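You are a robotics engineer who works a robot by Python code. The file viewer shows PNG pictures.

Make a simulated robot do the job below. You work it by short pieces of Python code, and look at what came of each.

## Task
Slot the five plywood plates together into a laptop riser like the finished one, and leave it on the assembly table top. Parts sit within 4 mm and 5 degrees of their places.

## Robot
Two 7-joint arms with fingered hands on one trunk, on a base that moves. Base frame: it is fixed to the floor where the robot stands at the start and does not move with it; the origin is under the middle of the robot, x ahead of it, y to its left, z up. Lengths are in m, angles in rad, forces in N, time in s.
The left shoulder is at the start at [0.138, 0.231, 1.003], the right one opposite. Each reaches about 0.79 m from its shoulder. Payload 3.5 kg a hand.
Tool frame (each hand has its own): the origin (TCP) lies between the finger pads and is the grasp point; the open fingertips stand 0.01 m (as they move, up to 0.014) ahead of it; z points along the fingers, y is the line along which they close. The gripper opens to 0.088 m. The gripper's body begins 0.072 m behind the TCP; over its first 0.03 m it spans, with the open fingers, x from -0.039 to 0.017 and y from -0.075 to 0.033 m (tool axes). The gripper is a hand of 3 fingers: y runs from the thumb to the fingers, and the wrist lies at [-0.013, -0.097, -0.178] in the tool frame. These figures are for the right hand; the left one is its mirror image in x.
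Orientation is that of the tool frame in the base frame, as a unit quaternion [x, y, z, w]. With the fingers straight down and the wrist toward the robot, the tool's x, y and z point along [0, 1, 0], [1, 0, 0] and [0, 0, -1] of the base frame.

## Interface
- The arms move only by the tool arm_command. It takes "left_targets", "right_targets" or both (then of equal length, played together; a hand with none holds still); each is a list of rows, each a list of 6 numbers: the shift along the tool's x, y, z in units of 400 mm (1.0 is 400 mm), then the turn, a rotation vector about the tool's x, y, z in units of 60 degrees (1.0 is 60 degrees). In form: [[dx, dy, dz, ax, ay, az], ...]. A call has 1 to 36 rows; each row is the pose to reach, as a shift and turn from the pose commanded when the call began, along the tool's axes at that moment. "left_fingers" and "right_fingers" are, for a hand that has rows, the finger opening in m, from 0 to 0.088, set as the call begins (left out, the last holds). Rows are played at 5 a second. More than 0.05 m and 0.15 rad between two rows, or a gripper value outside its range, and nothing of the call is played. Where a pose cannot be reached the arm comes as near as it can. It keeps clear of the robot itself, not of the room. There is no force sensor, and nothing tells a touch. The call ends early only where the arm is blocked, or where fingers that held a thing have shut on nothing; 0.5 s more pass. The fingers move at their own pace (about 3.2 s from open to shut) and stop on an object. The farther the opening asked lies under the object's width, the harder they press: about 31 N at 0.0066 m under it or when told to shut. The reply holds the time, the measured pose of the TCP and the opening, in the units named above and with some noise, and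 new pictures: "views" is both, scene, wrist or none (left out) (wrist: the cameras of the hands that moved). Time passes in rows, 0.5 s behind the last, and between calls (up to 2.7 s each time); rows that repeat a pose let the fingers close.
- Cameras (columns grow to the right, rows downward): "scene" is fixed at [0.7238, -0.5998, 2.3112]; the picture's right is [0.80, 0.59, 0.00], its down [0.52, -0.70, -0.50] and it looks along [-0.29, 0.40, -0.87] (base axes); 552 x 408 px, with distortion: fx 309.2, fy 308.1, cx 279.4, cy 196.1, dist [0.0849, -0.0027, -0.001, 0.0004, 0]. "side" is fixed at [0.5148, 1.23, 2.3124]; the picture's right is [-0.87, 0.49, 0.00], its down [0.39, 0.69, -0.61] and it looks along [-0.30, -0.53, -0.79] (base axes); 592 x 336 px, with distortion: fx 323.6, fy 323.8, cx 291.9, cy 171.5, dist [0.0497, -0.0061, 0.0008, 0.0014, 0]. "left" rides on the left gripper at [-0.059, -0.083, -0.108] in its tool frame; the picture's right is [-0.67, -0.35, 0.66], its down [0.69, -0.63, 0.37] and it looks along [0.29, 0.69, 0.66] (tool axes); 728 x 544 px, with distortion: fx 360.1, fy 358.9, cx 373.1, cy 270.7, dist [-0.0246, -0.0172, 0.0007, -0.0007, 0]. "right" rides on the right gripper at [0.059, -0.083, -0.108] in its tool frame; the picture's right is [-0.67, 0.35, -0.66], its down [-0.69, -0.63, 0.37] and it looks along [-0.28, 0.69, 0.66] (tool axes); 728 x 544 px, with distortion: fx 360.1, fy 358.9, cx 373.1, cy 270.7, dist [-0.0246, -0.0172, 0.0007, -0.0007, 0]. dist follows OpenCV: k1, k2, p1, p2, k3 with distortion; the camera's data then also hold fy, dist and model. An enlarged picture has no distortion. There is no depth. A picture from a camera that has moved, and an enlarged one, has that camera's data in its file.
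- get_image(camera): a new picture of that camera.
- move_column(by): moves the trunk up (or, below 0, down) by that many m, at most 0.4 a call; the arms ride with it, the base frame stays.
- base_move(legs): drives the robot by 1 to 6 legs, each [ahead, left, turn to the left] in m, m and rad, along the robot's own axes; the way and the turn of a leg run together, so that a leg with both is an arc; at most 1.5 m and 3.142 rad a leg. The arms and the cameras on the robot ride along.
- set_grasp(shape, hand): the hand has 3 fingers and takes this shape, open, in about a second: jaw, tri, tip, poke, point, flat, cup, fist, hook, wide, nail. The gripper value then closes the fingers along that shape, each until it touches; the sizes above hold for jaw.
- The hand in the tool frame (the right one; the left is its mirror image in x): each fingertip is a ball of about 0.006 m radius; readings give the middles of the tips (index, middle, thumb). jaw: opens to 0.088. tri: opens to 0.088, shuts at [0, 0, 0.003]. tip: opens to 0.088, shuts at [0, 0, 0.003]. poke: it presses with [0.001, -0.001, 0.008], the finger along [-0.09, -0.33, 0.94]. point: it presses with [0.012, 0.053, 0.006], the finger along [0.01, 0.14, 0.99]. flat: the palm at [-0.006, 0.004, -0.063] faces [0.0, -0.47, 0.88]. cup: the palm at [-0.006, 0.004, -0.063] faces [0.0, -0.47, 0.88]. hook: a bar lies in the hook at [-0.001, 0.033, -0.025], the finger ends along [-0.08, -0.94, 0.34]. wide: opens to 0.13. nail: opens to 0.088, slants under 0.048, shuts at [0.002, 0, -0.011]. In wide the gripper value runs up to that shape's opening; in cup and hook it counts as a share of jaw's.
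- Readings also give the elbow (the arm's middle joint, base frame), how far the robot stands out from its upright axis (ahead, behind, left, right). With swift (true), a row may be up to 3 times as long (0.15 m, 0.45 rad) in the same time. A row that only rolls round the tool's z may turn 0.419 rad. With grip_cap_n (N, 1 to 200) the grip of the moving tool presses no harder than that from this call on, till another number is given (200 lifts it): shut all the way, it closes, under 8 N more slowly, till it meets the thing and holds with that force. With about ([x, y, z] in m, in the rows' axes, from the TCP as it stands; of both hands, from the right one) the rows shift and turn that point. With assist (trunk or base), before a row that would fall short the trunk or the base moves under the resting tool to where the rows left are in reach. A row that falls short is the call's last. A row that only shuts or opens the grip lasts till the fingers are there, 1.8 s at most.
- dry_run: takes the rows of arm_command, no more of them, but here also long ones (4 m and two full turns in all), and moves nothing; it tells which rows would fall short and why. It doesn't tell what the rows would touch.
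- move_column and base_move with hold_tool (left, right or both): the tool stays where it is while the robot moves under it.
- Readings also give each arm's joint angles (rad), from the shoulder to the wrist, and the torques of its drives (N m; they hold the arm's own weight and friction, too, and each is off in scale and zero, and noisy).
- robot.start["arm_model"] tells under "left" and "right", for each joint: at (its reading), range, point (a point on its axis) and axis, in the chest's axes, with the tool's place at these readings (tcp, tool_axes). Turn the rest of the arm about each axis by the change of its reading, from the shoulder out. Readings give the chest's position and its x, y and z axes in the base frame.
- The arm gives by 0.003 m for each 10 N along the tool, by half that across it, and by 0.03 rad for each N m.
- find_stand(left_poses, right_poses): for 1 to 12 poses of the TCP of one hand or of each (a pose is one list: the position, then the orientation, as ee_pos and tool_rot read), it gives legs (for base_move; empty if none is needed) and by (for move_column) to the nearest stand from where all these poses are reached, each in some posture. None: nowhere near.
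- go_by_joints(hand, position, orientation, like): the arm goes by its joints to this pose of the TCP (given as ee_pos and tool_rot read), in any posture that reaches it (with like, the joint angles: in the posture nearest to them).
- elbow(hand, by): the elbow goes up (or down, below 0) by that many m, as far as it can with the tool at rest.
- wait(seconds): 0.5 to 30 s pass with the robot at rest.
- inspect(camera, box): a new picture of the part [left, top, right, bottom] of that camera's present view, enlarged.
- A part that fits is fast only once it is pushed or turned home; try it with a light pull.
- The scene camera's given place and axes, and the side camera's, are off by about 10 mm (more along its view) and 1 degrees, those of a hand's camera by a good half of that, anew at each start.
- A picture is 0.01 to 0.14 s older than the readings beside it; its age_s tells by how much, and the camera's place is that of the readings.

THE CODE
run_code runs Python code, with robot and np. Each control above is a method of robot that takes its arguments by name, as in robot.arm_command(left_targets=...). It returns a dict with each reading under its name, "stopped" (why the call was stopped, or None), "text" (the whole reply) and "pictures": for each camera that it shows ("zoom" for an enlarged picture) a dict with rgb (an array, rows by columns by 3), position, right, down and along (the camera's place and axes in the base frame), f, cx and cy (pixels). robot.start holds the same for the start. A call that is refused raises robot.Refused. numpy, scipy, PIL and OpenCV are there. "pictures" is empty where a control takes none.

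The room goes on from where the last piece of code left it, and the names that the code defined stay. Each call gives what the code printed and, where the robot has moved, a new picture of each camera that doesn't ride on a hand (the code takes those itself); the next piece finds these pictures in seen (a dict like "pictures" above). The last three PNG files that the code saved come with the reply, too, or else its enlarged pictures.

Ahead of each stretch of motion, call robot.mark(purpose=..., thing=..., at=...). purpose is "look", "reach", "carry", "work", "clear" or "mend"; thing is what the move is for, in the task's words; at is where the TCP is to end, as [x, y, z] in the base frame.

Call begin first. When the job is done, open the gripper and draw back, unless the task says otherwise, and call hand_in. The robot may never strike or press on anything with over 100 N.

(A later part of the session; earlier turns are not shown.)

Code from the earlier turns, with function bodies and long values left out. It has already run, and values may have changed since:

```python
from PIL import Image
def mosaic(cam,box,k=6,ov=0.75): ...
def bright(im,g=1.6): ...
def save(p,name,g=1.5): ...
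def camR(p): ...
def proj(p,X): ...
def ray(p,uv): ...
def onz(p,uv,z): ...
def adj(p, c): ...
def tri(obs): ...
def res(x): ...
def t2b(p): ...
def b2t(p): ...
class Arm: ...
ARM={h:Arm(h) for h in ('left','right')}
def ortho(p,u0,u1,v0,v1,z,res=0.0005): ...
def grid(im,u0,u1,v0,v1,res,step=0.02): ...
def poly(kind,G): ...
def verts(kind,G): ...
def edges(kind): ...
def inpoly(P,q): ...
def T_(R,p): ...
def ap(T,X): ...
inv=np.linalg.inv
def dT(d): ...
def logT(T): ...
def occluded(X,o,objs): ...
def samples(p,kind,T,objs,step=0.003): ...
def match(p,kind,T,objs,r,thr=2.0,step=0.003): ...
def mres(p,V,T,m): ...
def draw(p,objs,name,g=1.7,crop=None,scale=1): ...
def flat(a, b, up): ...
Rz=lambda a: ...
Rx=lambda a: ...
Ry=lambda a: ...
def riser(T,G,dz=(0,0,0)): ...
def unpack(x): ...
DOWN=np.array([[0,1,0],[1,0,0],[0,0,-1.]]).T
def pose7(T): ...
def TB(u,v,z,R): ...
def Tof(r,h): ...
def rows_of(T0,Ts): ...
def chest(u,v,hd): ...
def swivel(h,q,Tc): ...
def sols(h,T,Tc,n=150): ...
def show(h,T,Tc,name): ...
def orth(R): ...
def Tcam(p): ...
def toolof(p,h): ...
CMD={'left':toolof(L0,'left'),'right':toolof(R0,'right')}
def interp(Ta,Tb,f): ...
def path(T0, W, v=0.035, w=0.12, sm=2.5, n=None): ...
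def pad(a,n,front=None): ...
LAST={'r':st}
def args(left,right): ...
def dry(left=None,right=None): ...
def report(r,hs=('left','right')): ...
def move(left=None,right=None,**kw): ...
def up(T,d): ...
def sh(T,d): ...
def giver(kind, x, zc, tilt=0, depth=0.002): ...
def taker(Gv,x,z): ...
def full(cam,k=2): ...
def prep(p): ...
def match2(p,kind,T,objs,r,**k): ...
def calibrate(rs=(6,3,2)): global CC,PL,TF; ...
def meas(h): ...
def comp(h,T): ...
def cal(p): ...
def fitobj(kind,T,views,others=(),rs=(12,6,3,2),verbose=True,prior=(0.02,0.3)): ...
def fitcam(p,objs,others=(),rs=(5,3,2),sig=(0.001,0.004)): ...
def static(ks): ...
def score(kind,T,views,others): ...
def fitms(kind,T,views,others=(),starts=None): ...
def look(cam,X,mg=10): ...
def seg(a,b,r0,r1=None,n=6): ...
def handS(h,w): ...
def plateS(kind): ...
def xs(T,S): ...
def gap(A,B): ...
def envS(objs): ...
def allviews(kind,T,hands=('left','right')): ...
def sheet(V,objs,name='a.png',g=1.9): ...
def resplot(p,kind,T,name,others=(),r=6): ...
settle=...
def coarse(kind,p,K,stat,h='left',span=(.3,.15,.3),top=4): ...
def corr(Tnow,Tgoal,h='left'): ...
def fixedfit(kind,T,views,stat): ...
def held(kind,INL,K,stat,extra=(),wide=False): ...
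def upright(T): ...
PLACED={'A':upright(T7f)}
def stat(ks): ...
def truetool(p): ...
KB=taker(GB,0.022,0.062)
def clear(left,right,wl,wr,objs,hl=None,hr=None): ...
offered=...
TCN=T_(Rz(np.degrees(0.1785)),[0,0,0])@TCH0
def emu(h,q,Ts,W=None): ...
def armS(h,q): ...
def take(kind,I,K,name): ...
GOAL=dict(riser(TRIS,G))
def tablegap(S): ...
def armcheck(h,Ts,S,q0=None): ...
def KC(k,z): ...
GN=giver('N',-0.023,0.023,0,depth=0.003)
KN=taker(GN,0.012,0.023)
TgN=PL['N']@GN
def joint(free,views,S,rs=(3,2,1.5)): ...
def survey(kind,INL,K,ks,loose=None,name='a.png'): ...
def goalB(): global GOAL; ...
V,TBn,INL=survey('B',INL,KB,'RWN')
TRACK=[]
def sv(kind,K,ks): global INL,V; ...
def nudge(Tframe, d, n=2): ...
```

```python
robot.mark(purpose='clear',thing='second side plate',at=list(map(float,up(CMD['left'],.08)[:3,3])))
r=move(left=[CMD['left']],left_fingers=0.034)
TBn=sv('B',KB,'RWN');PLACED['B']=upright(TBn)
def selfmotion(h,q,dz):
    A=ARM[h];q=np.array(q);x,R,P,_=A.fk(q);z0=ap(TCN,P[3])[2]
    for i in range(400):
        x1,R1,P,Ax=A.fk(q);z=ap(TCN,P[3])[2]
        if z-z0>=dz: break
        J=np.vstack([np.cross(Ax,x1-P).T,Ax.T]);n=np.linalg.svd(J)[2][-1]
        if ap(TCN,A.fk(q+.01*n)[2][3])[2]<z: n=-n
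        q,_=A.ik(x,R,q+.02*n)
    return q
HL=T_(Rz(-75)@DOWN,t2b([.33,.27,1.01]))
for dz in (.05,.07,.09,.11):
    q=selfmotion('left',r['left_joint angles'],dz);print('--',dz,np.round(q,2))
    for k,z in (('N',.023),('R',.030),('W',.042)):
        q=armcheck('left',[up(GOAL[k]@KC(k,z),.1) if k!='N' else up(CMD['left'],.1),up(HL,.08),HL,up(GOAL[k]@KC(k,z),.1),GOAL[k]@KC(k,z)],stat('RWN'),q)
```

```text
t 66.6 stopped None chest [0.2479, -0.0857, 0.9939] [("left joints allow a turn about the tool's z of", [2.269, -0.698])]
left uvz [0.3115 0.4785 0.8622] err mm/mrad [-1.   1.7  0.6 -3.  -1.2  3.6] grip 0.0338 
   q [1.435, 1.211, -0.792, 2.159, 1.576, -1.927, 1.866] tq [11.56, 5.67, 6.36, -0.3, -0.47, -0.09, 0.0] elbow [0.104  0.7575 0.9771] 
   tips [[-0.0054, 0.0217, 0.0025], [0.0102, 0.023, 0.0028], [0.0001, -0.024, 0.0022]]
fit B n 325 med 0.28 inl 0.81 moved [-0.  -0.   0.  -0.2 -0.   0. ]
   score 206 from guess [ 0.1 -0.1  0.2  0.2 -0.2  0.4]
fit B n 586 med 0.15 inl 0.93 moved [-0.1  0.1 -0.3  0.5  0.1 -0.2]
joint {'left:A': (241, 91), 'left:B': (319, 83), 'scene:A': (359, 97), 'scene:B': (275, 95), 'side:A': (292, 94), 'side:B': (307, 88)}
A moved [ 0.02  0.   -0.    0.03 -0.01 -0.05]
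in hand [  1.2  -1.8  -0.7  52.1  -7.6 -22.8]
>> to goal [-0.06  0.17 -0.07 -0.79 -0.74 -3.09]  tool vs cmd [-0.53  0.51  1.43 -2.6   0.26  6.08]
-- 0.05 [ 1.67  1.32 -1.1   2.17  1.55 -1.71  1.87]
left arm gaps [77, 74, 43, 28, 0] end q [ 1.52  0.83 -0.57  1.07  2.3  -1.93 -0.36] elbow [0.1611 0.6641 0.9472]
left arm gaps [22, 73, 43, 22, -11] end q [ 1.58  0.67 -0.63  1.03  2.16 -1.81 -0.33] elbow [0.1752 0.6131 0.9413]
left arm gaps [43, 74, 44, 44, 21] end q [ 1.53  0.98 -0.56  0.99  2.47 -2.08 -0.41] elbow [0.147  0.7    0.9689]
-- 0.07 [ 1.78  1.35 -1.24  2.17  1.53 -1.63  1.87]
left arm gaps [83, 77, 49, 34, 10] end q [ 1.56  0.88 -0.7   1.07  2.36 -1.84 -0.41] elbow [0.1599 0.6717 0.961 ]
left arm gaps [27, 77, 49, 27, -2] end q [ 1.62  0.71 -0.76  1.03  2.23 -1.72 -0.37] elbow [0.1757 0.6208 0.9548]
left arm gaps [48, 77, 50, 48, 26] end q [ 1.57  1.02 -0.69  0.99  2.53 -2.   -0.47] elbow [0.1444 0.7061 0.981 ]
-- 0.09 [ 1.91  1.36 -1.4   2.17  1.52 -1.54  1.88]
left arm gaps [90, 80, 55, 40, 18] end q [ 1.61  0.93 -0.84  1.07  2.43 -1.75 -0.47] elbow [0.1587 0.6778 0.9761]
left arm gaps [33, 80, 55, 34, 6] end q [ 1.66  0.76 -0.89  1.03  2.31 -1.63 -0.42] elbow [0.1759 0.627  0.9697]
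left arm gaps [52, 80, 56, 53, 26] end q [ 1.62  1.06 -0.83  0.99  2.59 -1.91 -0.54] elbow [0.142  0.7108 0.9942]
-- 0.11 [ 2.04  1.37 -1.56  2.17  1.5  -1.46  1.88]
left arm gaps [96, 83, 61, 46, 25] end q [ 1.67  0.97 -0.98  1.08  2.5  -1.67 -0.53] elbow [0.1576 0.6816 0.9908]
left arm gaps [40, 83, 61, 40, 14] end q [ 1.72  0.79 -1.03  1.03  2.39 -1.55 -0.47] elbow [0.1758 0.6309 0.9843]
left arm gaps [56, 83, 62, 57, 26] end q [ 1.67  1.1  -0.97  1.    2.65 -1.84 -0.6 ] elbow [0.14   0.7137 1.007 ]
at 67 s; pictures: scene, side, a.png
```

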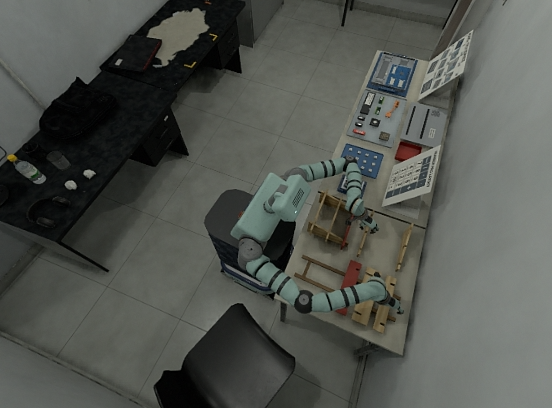

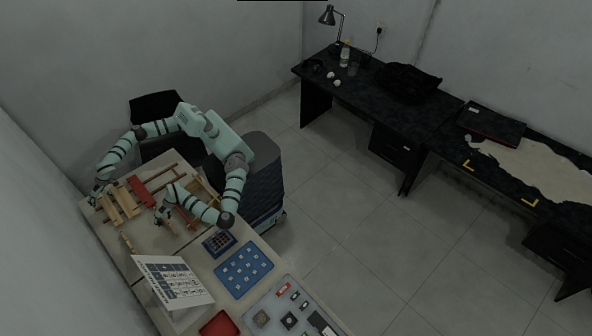

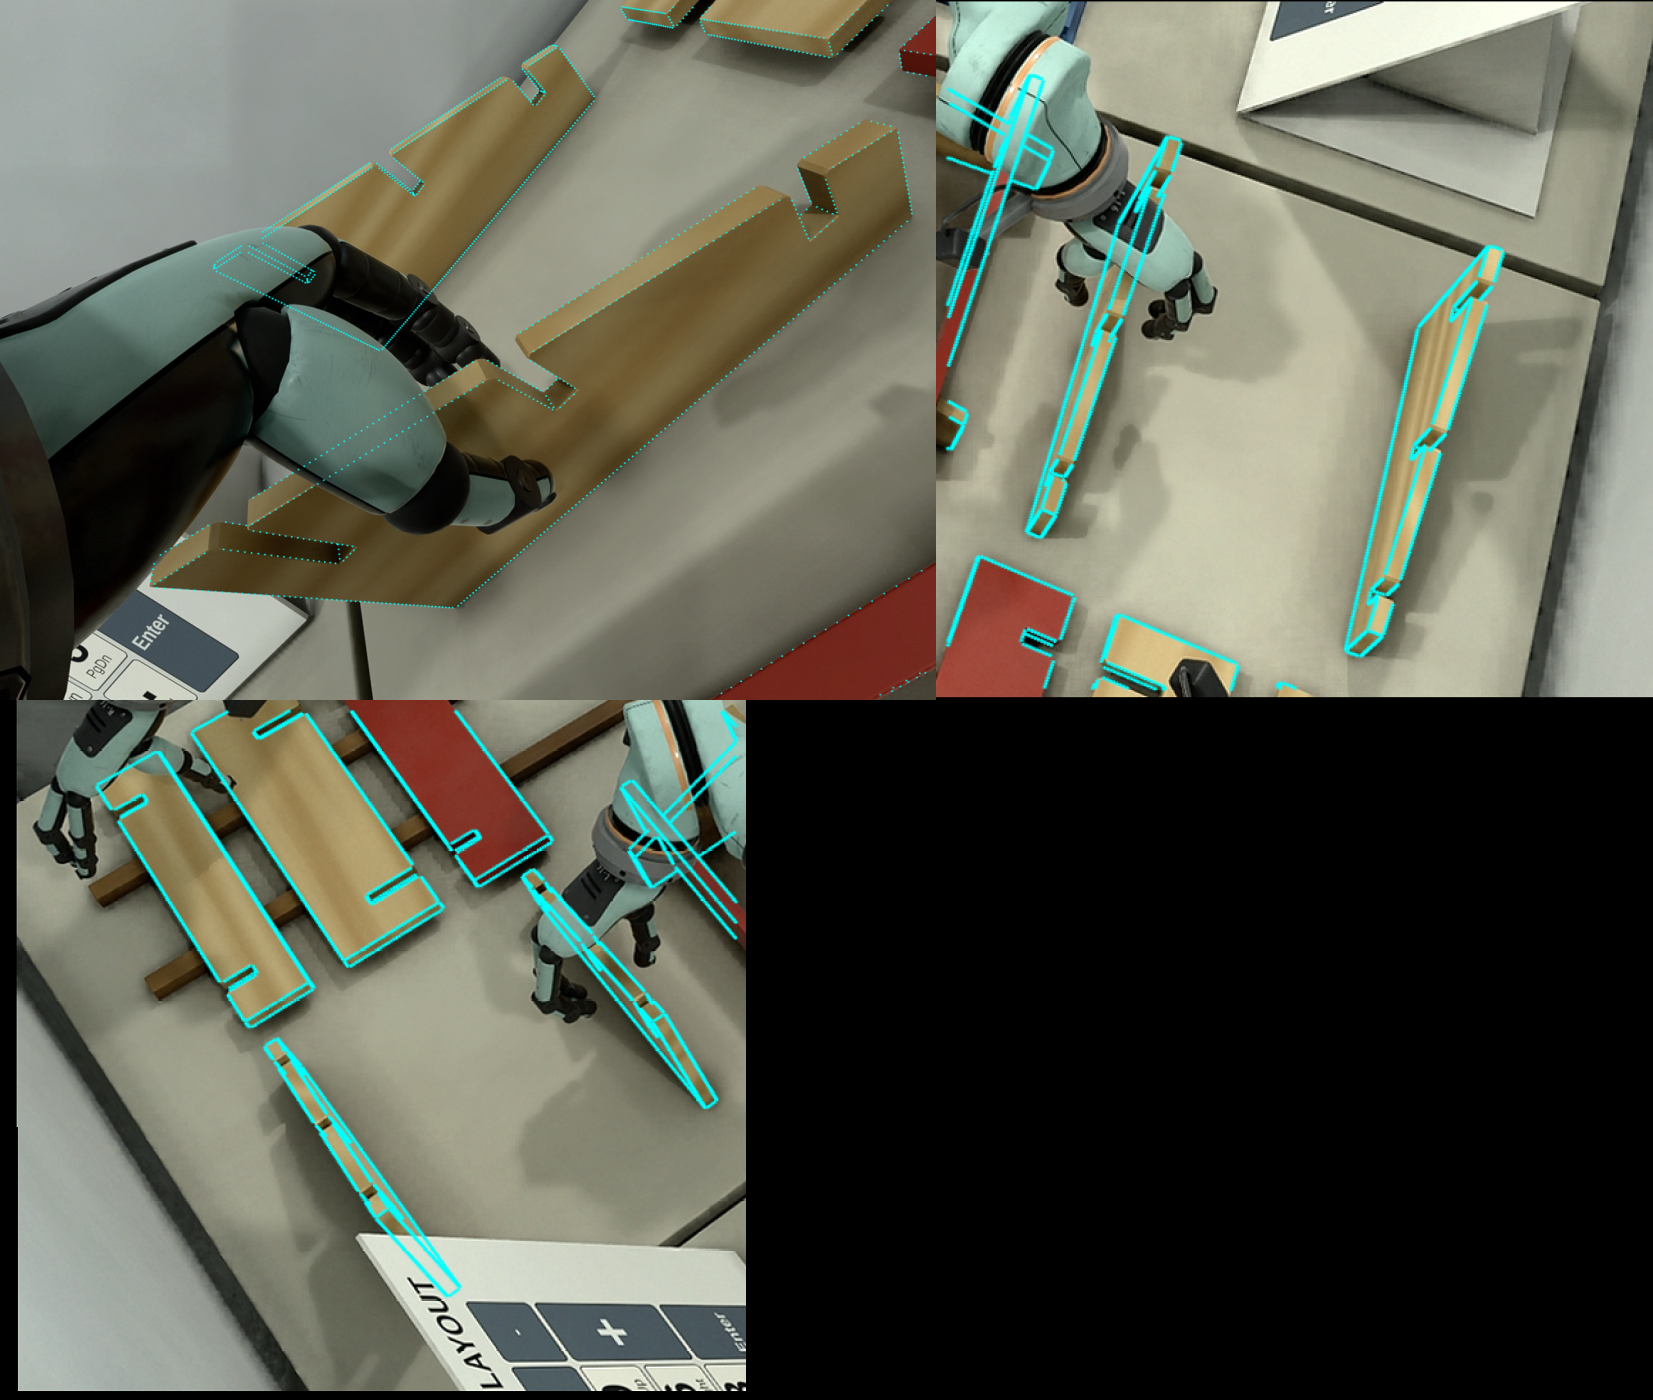

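```python
def sync_right(ks):
    p=prep(full('right'));fitcam(p,stat(ks),rs=(8,5,3,2),sig=(.002,.003));t=truetool(p);print('right true vs cmd',logT(inv(CMD['right'])@t)*1000);return p,t
p,t=sync_right('RWN');CMD['right']=t
CMD['left']=TRACK[-1][1]
Lw=sh(HL,[0.0,-.09,-.06]);cl=CMD['left']
pl=path(cl,[(up(cl,.075),.02),Lw]);pr=path(CMD['right'],[up(TgN,.025),(TgN,.008)],v=0.012);pr=pad(pr,len(pl),front=CMD['right'])
o=clear(pl,pr,.034,.060,stat('RWN'));q=armcheck('left',pl,stat('RWN'));qr=armcheck('right',pr,stat('RWN'))
HR=HL@inv(KN)@GN
p2=path(TgN,[(up(TgN,.07),.02),up(interp(up(TgN,.07),HR,.3),.01),HR]);l2=path(Lw,[up(HL,.055)],v=.015);l2=pad(l2,len(p2)+1,front=Lw)
o2=clear(l2+[up(HL,.03),HL],p2,.03,.046,stat('RW'),hr=('N',inv(GN)));armcheck('right',p2,stat('RW'),qr)
dry([up(cl,.08),Lw,Lw,Lw,up(HL,.055),HL],[TgN,up(TgN,.07),p2[10],p2[16],HR,HR])
if dry(pl,pr) and o[2].min()>=6 and o[1].min()>50:
    robot.mark(purpose='reach',thing='narrow cross plate',at=list(map(float,TgN[:3,3])))
    r=move(pl,pr,right_fingers=0.060)
    settle();p,t=sync_right('RWN');draw(cal(p),stat('RWN'),'a.png',2)
```

```text
cam right n 331 med 0.31 dv [ 0.27 -0.71  0.85 -2.47 -3.72 -3.82]
right true vs cmd [-0.1024  1.1022 -0.3324  1.8142  2.2449  1.1825]
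hand-hand [231, 231, 230, 228, 224, 216, 203, 191, 179, 168, 159, 151, 145, 142, 145, 148, 151, 149, 149, 148]
L-R with loads [231, 231, 230, 228, 224, 216, 203, 191, 179, 168, 159, 151, 145, 142, 145, 148, 151, 149, 149, 148]
L-env [10, 10, 10, 18, 31, 44, 54, 64, 75, 86, 98, 110, 121, 134, 146, 159, 171, 182, 190, 192]
R-env [40, 40, 40, 40, 40, 40, 40, 40, 40, 40, 40, 40, 38, 31, 22, 13, 6, 2, 1, 0]
left arm gaps [48, 49, 51, 54, 55, 55, 53, 51, 48, 45, 42, 39, 36, 35, 35, 36, 39, 44, 47, 49] end q [ 1.95  0.73 -0.52  1.11  2.54 -2.27  0.3 ] elbow [0.1767 0.5997 1.0591]
right arm gaps [154, 154, 154, 154, 154, 154, 154, 154, 154, 154, 154, 154, 154, 152, 149, 144, 137, 132, 128, 127] end q [ 1.79  0.73 -1.22  1.1  -2.42  1.32 -2.71] elbow [ 0.1346 -0.01    0.9936]
hand-hand [147, 142, 135, 126, 113, 101, 92, 87, 85, 86, 90, 94, 100, 105, 111, 114, 102, 86, 67, 48, 33, 24, 23, 23, 23, 13, 4]
L-R with loads [147, 142, 135, 126, 113, 101, 92, 87, 85, 86, 90, 94, 100, 105, 111, 108, 99, 86, 67, 48, 33, 24, 23, 23, 23, 11, 4]
L-env [193, 193, 193, 193, 193, 193, 193, 193, 193, 193, 193, 193, 193, 193, 193, 193, 194, 196, 199, 203, 207, 212, 216, 218, 219, 195, 166]
R-env [8, 13, 27, 44, 56, 65, 66, 65, 67, 70, 73, 76, 81, 84, 90, 96, 104, 115, 121, 124, 128, 133, 136, 137, 137, 137, 137]
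right arm gaps [130, 139, 150, 155, 160, 163, 166, 168, 169, 171, 171, 171, 170, 168, 166, 163, 158, 153, 146, 137, 126, 115, 107, 105] end q [ 1.51  0.83 -0.45  1.58 -1.78  1.77 -1.13] elbow [ 0.1046 -0.0657  0.9476]
DRY 6 6 every row is in reach
DRY 20 20 every row is in reach
t 71.1 stopped None chest [0.2489, -0.0858, 0.9929] [("left joints allow a turn about the tool's z of", [0.349, -2.618]), ("right joints allow a turn about the tool's z of", [0.873, -0.175])]
left uvz [0.3312 0.3603 1.0698] err mm/mrad [ 1.9 -0.2  0.2  0.9  3.2 -6.6] grip 0.0339 
   q [1.965, 0.733, -0.538, 1.136, 2.532, -2.244, 0.311] tq [15.46, 4.61, 4.77, 1.18, 0.03, 0.37, 0.01] elbow [0.1777 0.6009 1.0606] 
   tips [[-0.0054, 0.0217, 0.0025], [0.0102, 0.023, 0.0028], [0.0001, -0.024, 0.0022]]
right uvz [0.4775 0.1555 0.8184] err mm/mrad [-0.7 -2.1  0.9 -1.8  3.8  1.4] grip 0.0597 
   q [1.798, 0.738, -1.222, 1.103, -2.414, 1.314, -2.7] tq [16.49, 4.58, 4.97, 0.38, -0.2, -0.3, 0.02] elbow [ 0.135  -0.0102  0.9975] 
   tips [[0.0049, 0.0347, 0.004], [-0.0094, 0.0357, 0.003], [0.0003, -0.037, 0.0018]]
cam right n 308 med 0.42 dv [ 0.68 -1.22  0.55 -2.43  0.17 -1.68]
right true vs cmd [-0.764  -0.9465  0.4295  0.1496  1.6336  1.9856]
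at 71 s; pictures: scene, side, a.png
```

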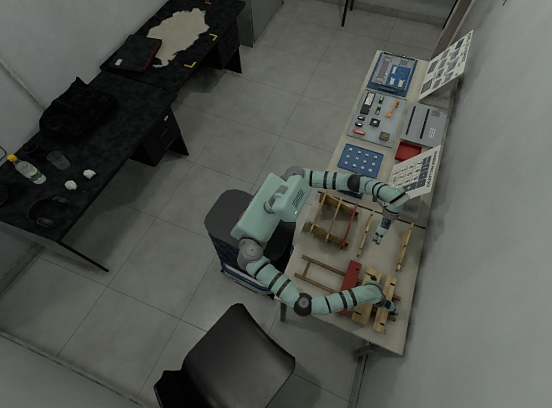

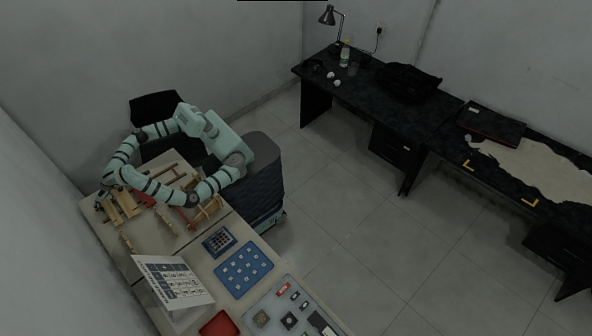

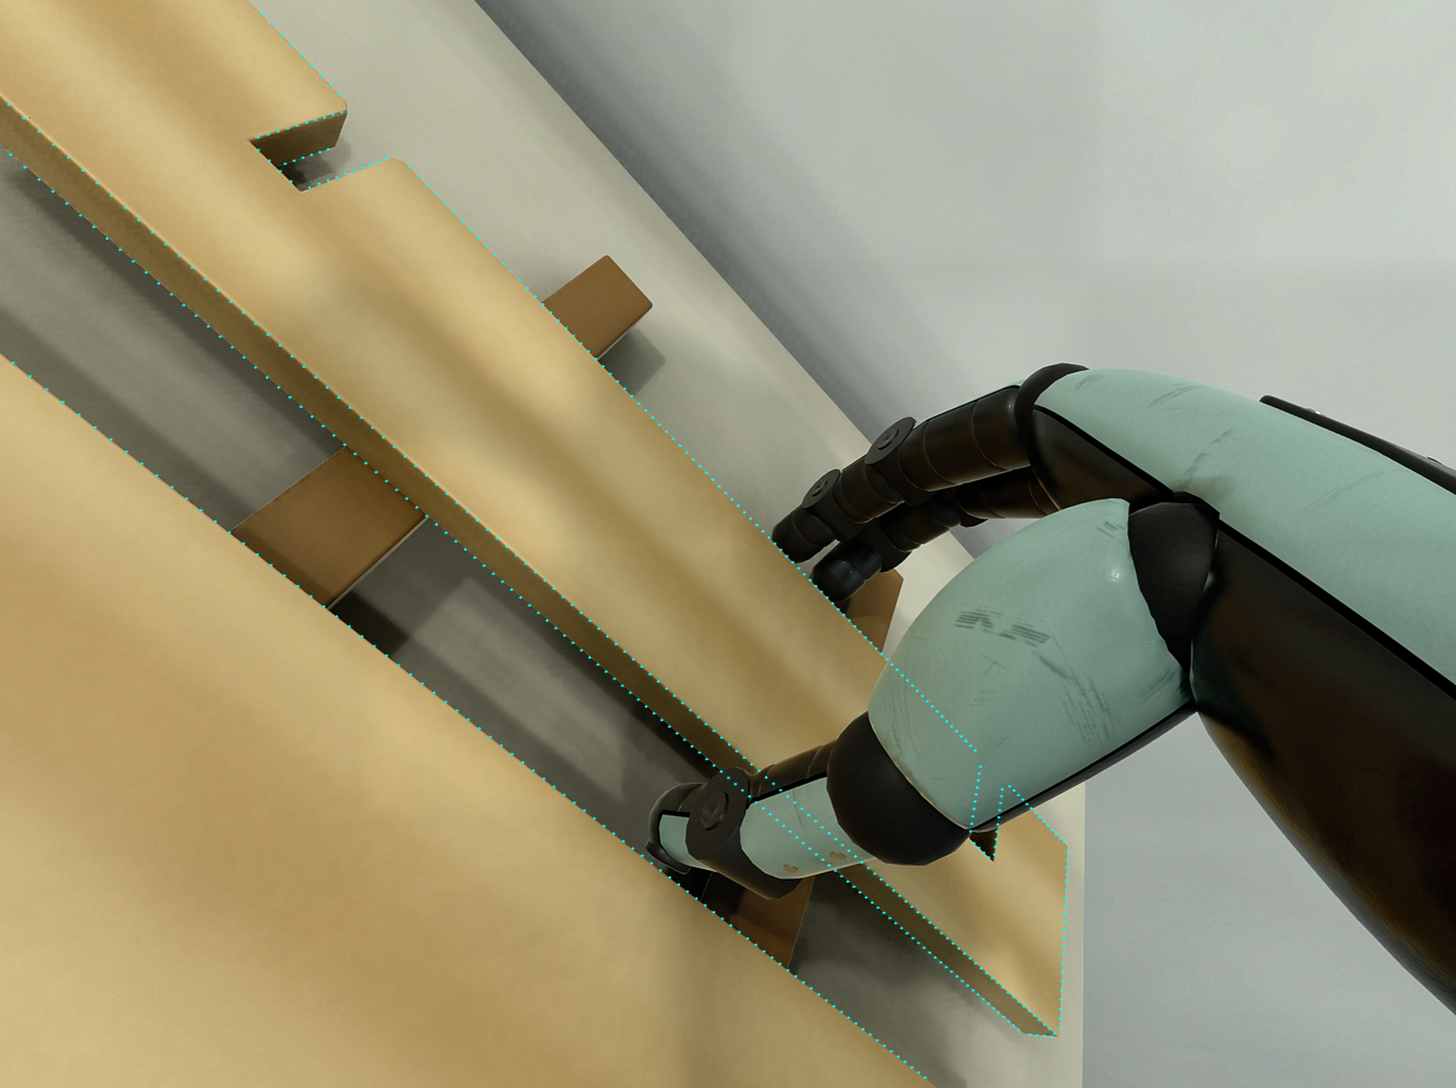

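```python
def grab(kind,Gv,w,ks):
    r=move(right=[CMD['right']]*2,right_fingers=w,grip_cap_n=20)
    settle();p=prep(full('right'));T=fitms(kind,toolof(p,'right')@inv(Gv),[p],stat(ks));I=inv(toolof(p,'right'))@T;print('in right hand',logT(I@Gv)*1000)
    im=draw(cal(p),[(kind,T)],None,2);Image.fromarray(im).resize((728,544)).save('b.png');return I
INH=grab('N',GN,0.033,'RW')
for dz in (.06,.075,.09,.105):
    q=selfmotion('left',LAST['r']['left_joint angles'],dz);print('--',dz,np.round(q,2))
    for k,z in (('N',.023),('R',.030),('W',.042)):
        g=sh(GOAL[k]@KC(k,z),[.012,0,0])
        q=armcheck('left',[Lw,up(HL,.055),HL,up(g,.1),g],stat('RWN'),q);q=emu('left',q,[up(g,.1)])[-1]
```

```text
t 72.4 stopped None chest [0.2487, -0.0858, 0.993] [("right joints allow a turn about the tool's z of", [0.873, -0.175])]
right uvz [0.4778 0.1562 0.8195] err mm/mrad [ 0.  -1.8 -0.2 -2.8  1.7  0.5] grip 0.0377 
   q [1.798, 0.735, -1.222, 1.101, -2.414, 1.312, -2.702] tq [15.7, 4.25, 4.52, 0.9, -0.1, -0.13, 0.1] elbow [ 0.1346 -0.0076  0.9954] 
   tips [[0.0052, 0.027, 0.0027], [-0.0098, 0.027, 0.0034], [0.0001, -0.0261, 0.0029]]
fit N n 258 med 0.18 inl 0.9 moved [ 0. -0.  0.  0. -0.  0.]
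   score 199 from guess [ 0.5 -0.3 -0.7  1.3  7.3  3.1]
in right hand [ 0.6999  0.5462 -0.3865  1.2577 -3.0652  7.3157]
-- 0.06 [ 2.2   0.93 -1.13  1.14  2.75 -1.82 -0.04]
left arm gaps [78, 80, 66, 50, 28] end q [ 1.74  0.95 -1.1   0.98  2.57 -1.65 -0.6 ] elbow [0.1628 0.6699 1.0031]
left arm gaps [78, 80, 66, 45, 19] end q [ 1.78  0.77 -1.14  0.93  2.48 -1.53 -0.56] elbow [0.1791 0.6189 0.9969]
left arm gaps [78, 80, 66, 57, 16] end q [ 1.72  1.06 -1.03  0.89  2.69 -1.86 -0.64] elbow [0.148  0.6997 1.0127]
-- 0.075 [ 2.27  0.95 -1.28  1.15  2.82 -1.75 -0.11]
left arm gaps [83, 85, 74, 55, 35] end q [ 1.8   0.97 -1.25  0.98  2.66 -1.58 -0.67] elbow [0.1617 0.6707 1.0181]
left arm gaps [83, 85, 74, 51, 26] end q [ 1.84  0.79 -1.28  0.93  2.57 -1.46 -0.61] elbow [0.1786 0.6196 1.0114]
left arm gaps [83, 85, 74, 57, 16] end q [ 1.72  1.06 -1.03  0.89  2.69 -1.86 -0.64] elbow [0.148  0.6997 1.0127]
-- 0.09 [ 2.3   0.96 -1.33  1.15  2.84 -1.72 -0.14]
left arm gaps [84, 86, 75, 56, 36] end q [ 1.81  0.97 -1.27  0.98  2.68 -1.57 -0.68] elbow [0.1616 0.6706 1.0204]
left arm gaps [84, 86, 75, 52, 27] end q [ 1.85  0.8  -1.3   0.93  2.59 -1.45 -0.62] elbow [0.1785 0.6195 1.0134]
left arm gaps [84, 86, 75, 57, 16] end q [ 1.72  1.06 -1.03  0.89  2.69 -1.86 -0.64] elbow [0.148  0.6997 1.0127]
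-- 0.105 [ 2.3   0.96 -1.33  1.15  2.84 -1.72 -0.14]
left arm gaps [84, 86, 75, 56, 36] end q [ 1.81  0.97 -1.27  0.98  2.68 -1.57 -0.68] elbow [0.1616 0.6706 1.0204]
left arm gaps [84, 86, 75, 52, 27] end q [ 1.85  0.8  -1.3   0.93  2.59 -1.45 -0.62] elbow [0.1785 0.6195 1.0134]
left arm gaps [84, 86, 75, 57, 16] end q [ 1.72  1.06 -1.03  0.89  2.69 -1.86 -0.64] elbow [0.148  0.6997 1.0127]
at 72 s; pictures: scene, side, b.png
```

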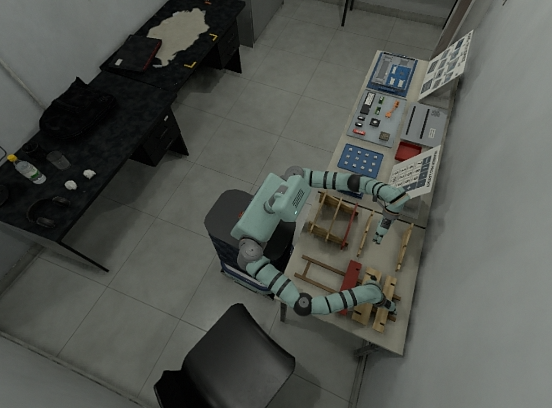

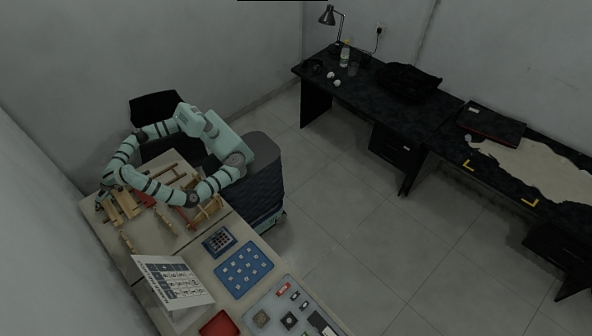

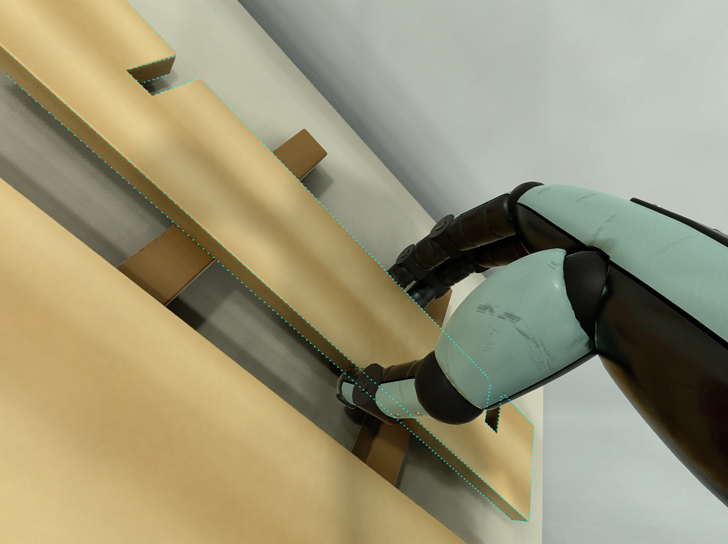

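```python
KN=taker(GN,0.014,0.023)
robot.mark(purpose='reach',thing='narrow cross plate',at=list(map(float,HL[:3,3])))
r=robot.elbow(hand='left',by=0.06);LAST['r']=r;print(r['stopped'],r['time_s']);report(r,['left'])
def tohand(kind,INH,K,ks,name,w,go=True,lift=.07):
    global HR
    HR=HL@inv(K)@inv(INH);c=CMD['right']
    pr=path(c,[(up(c,lift),.02),up(interp(up(c,lift),HR,.3),.01),HR]);pl=path(CMD['left'],[up(HL,.055)],v=.015);pl=pad(pl,len(pr)+1,front=CMD['left'])
    o=clear(pl,pr,.03,w,stat(ks),hr=(kind,INH));armcheck('right',pr,stat(ks));armcheck('left',pl,stat(ks))
    if dry(pl,pr) and o[1].min()>=15 and o[3,2:].min()>15 and go:
        robot.mark(purpose='carry',thing=name+', to the left hand',at=list(map(float,HR[:3,3])))
        r=move(pl,pr,left_fingers=0.028)
        return offered(kind,INH,K,stat(ks))
I=tohand('N',INH,KN,'RW','narrow cross plate',.046)
```

```text
None 73.7
left uvz [0.3324 0.3607 1.0707] err mm/mrad [  3.1  -0.7  -0.7   0.8   1.6 -10.4] grip 0.0339 
   q [2.157, 0.918, -1.087, 1.145, 2.719, -1.833, -0.026] tq [15.8, 2.77, 5.84, -1.09, 0.1, 0.23, 0.04] elbow [0.1508 0.6324 1.1204] 
   tips [[-0.0054, 0.0217, 0.0025], [0.0102, 0.023, 0.0028], [0.0001, -0.024, 0.0022]]
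hand-hand [147, 142, 135, 126, 113, 101, 92, 87, 85, 86, 89, 93, 99, 104, 110, 113, 101, 86, 66, 48, 33, 25, 25, 25, 25]
L-R with loads [147, 142, 135, 126, 113, 101, 92, 87, 85, 86, 89, 93, 99, 104, 110, 107, 98, 85, 66, 48, 33, 25, 25, 25, 25]
L-env [193, 193, 193, 193, 193, 193, 193, 193, 193, 193, 193, 193, 193, 193, 193, 193, 194, 196, 199, 203, 207, 212, 216, 218, 219]
R-env [8, 13, 27, 44, 56, 66, 67, 66, 68, 71, 74, 77, 81, 85, 90, 97, 105, 116, 121, 125, 129, 133, 136, 137, 137]
right arm gaps [130, 139, 150, 156, 160, 164, 166, 168, 170, 171, 171, 171, 170, 169, 166, 163, 158, 153, 146, 138, 127, 116, 109, 107] end q [ 1.51  0.84 -0.45  1.6  -1.77  1.75 -1.12] elbow [ 0.1029 -0.0688  0.9491]
left arm gaps [75, 75, 75, 75, 75, 75, 75, 75, 75, 75, 75, 75, 75, 75, 75, 75, 75, 75, 75, 76, 76, 77, 78, 78, 78] end q [ 2.23  0.68 -1.11  0.95  2.65 -1.78 -0.03] elbow [0.1622 0.5592 1.1208]
DRY 25 24 every row is in reach
t 79.8 stopped None chest [0.2488, -0.0866, 0.9944] [("left joints allow a turn about the tool's z of", [0.349, -2.443]), ("right joints allow a turn about the tool's z of", [5.061, -1.92])]
left uvz [0.3311 0.2705 1.0655] err mm/mrad [ 1.1 -0.5 -0.5  2.4  3.2 -8.6] grip 0.0263 
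   q [2.194, 0.658, -1.009, 0.967, 2.571, -1.824, 0.037] tq [16.58, 3.71, 5.08, -0.57, 0.13, 0.28, 0.0] elbow [0.1643 0.555  1.111 ] 
   tips [[-0.0049, 0.0206, 0.0036], [0.0094, 0.0195, 0.0048], [-0.0002, -0.0214, 0.0033]]
right uvz [0.2919 0.2682 1.0093] err mm/mrad [-0.4  1.3  1.1 -3.5  0.5 -5.1] grip 0.0372 
   q [1.508, 0.86, -0.478, 1.641, -1.745, 1.707, -1.089] tq [13.57, 4.59, 5.24, 1.61, 0.24, -0.38, -0.01] elbow [ 0.0966 -0.0708  0.9517] 
   tips [[0.0052, 0.027, 0.0027], [-0.0094, 0.0263, 0.003], [-0.0007, -0.0263, 0.0016]]
fit N n 255 med 0.23 inl 0.75 moved [0.  0.  0.  0.2 0.  0. ]
   score 176 from guess [ 0.  -0.1  0.  11.8  5.1 -3.3]
fit N n 270 med 0.14 inl 0.95 moved [ 0.   0.   0.  -0.   0.  -0.1]
   score 202 from guess [-2.4 -0.9  0.5 -9.6  2.2  6.5]
taker pose from the left tool [-3.9  0.5 56.2 -3.8 -5.4  6. ]
at 80 s; pictures: scene, side, a.png
```

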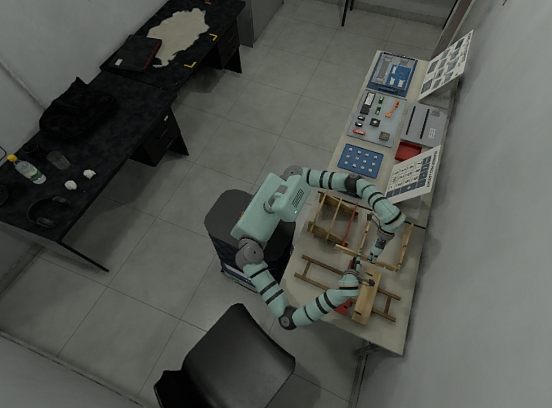

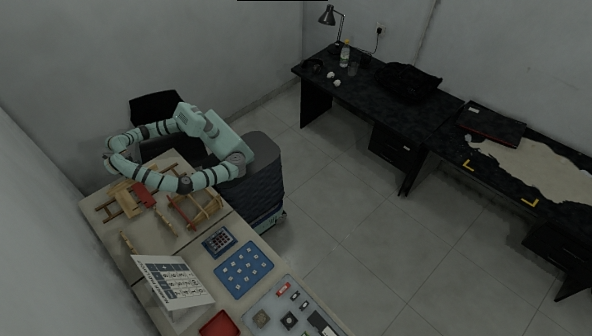

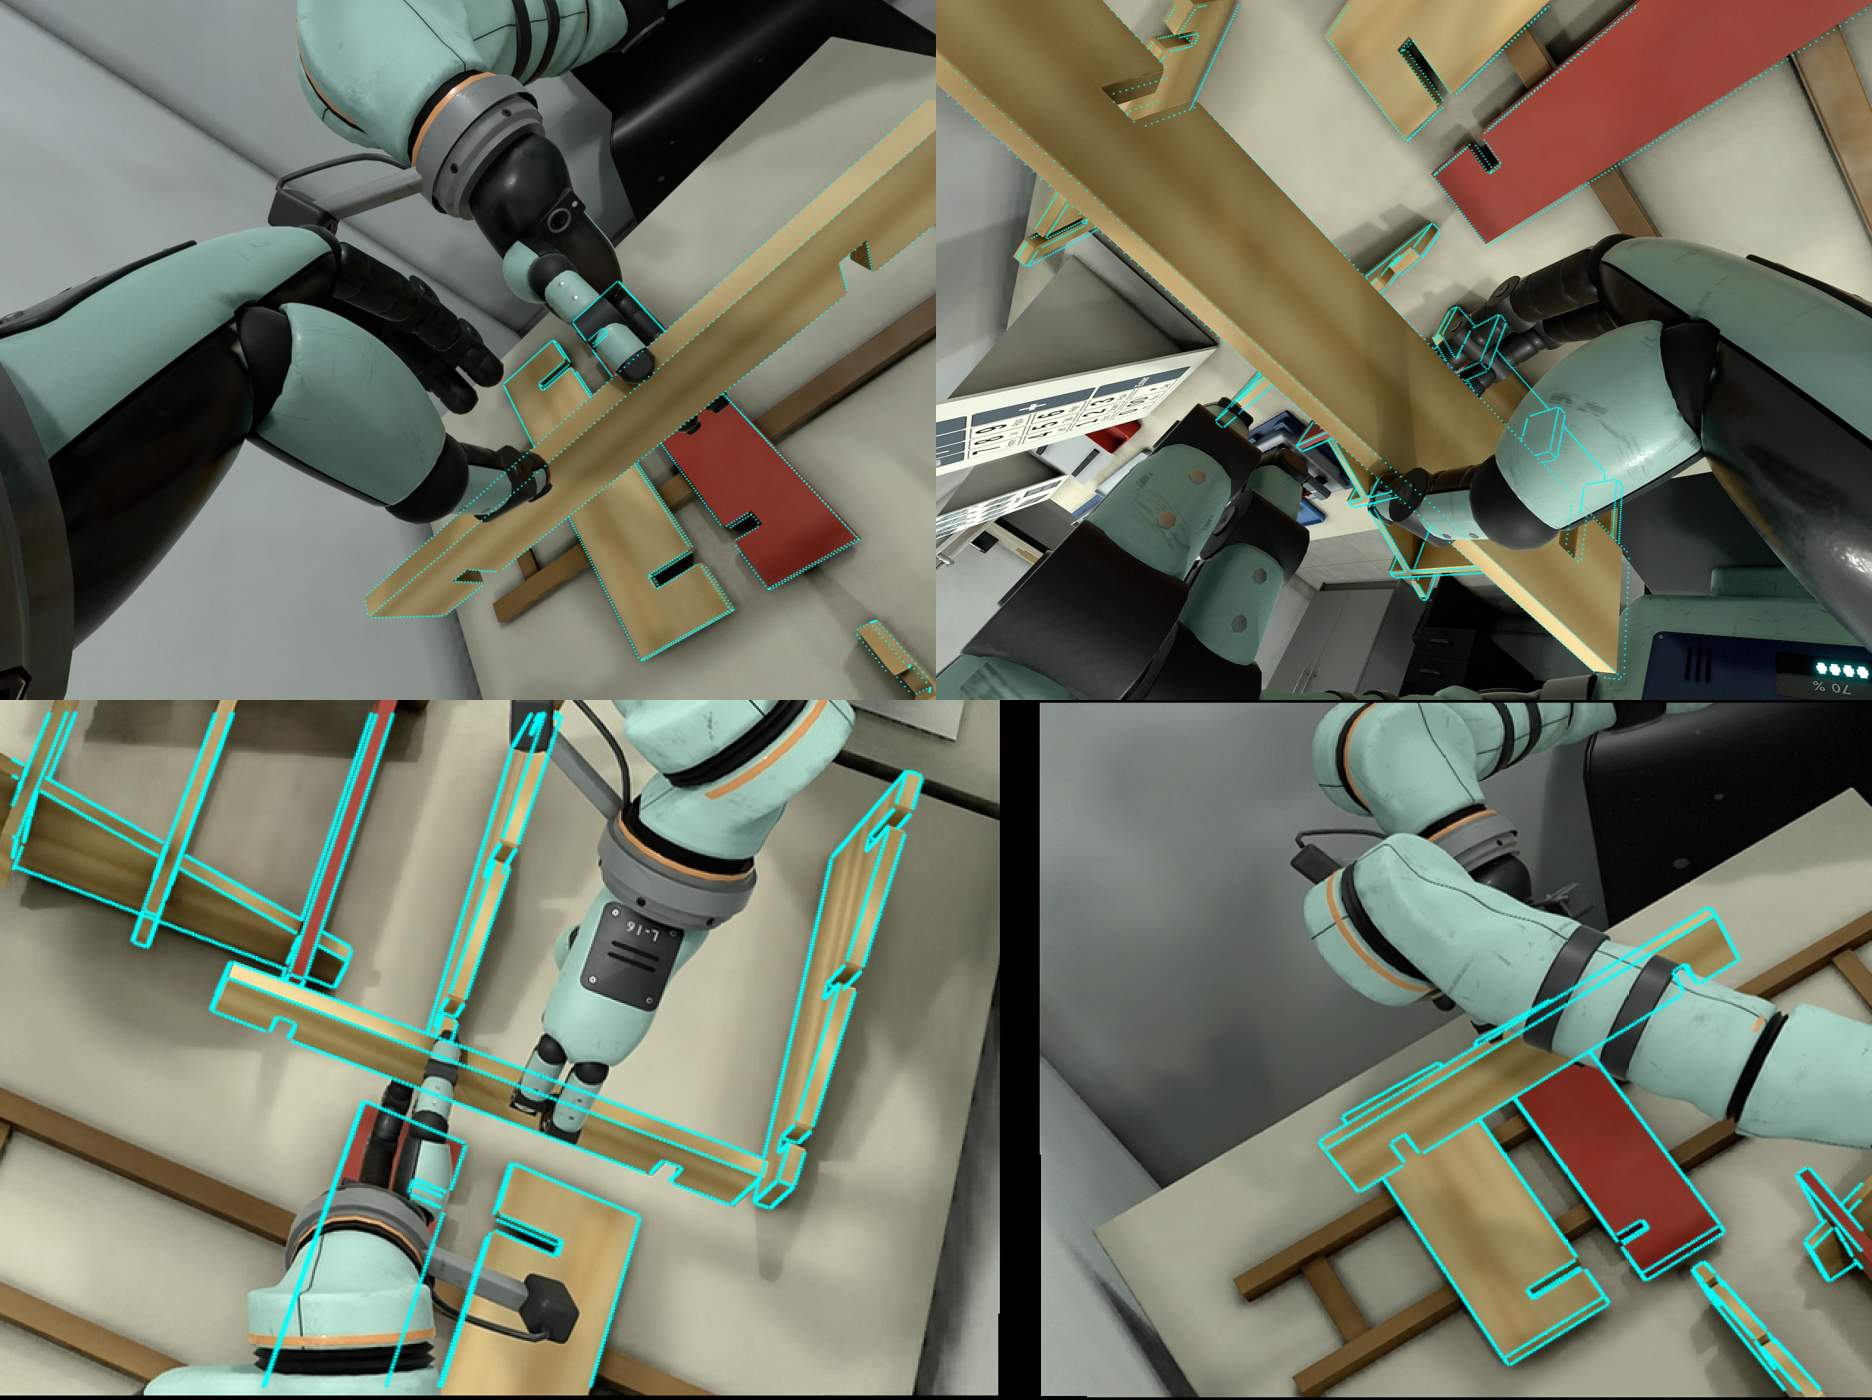

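```python
def take(kind,I,K,name,w):
    Tk=CMD['left']@I@K
    pl=path(CMD['left'],[Tk],v=0.015)
    print('gap',gap(xs(K,handS('left',.028)),xs(inv(INH),handS('right',w))))
    robot.mark(purpose='reach',thing=name,at=list(map(float,Tk[:3,3])))
    r=move(left=pl)
    settle();p=prep(full('left'));T=fitms(kind,toolof(p,'left')@inv(K),[p]);e=logT(inv(toolof(p,'left'))@T@K);print('before closing',e*1000)
    draw(cal(p),[(kind,T)],'a.png',2)
    if abs(e[1]+.0008)>0.0025 or r['stopped']: return None
    r=move(left=[CMD['left']],left_fingers=0.0,grip_cap_n=10)
    settle();p=prep(full('left'));T=fitms(kind,T,[p]);I=inv(toolof(p,'left'))@T;print('closed',logT(I@K)*1000);draw(cal(p),[(kind,T)],'a.png',2);return I
INL=take('N',I,KN,'narrow cross plate',.042)
```

```text
gap 0.007125717559299555
t 81.5 stopped None chest [0.2488, -0.0866, 0.9944] [("left joints allow a turn about the tool's z of", [0.698, -2.618])]
left uvz [0.3283 0.2698 1.008 ] err mm/mrad [ 2.2 -0.3  0.8  3.   0.7 -6.5] grip 0.0263 
   q [2.056, 0.703, -0.998, 1.164, 2.463, -1.689, 0.024] tq [16.26, 4.27, 5.98, -0.58, 0.19, 0.24, 0.0] elbow [0.1757 0.5764 1.0756] 
   tips [[-0.0049, 0.0206, 0.0036], [0.0094, 0.0195, 0.0048], [-0.0002, -0.0214, 0.0033]]
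fit N n 253 med 0.22 inl 0.89 moved [-0.   0.   0.  -0.1  0.  -0. ]
   score 185 from guess [ 0.8 -0.   1.6 -6.1  0.6  0.1]
before closing [ 0.8144 -0.1173 -1.6145 -6.1381 -0.5995 -0.1086]
t 83.1 stopped None chest [0.2487, -0.0866, 0.9944] [("left joints allow a turn about the tool's z of", [0.698, -2.618])]
left uvz [0.3284 0.2699 1.008 ] err mm/mrad [ 2.3 -0.4  0.9  3.1  0.4 -6.2] grip 0.0041 
   q [2.056, 0.703, -0.997, 1.164, 2.463, -1.691, 0.024] tq [16.25, 4.65, 6.11, -0.36, 0.15, 0.37, 0.01] elbow [0.1757 0.5764 1.0756] 
   tips [[-0.0046, 0.0078, 0.0035], [0.0082, 0.0082, 0.0034], [-0.0009, -0.0085, 0.0035]]
fit N n 265 med 0.23 inl 0.87 moved [-0.  -0.  -0.   0.  -0.1  0.1]
   score 196 from guess [ 0.2  0.   0.3  0.1 -2.5  1.3]
closed [ 0.9156 -0.1139 -2.0215 -6.0475  2.2697 -1.6584]
at 83 s; pictures: scene, side, a.png
```

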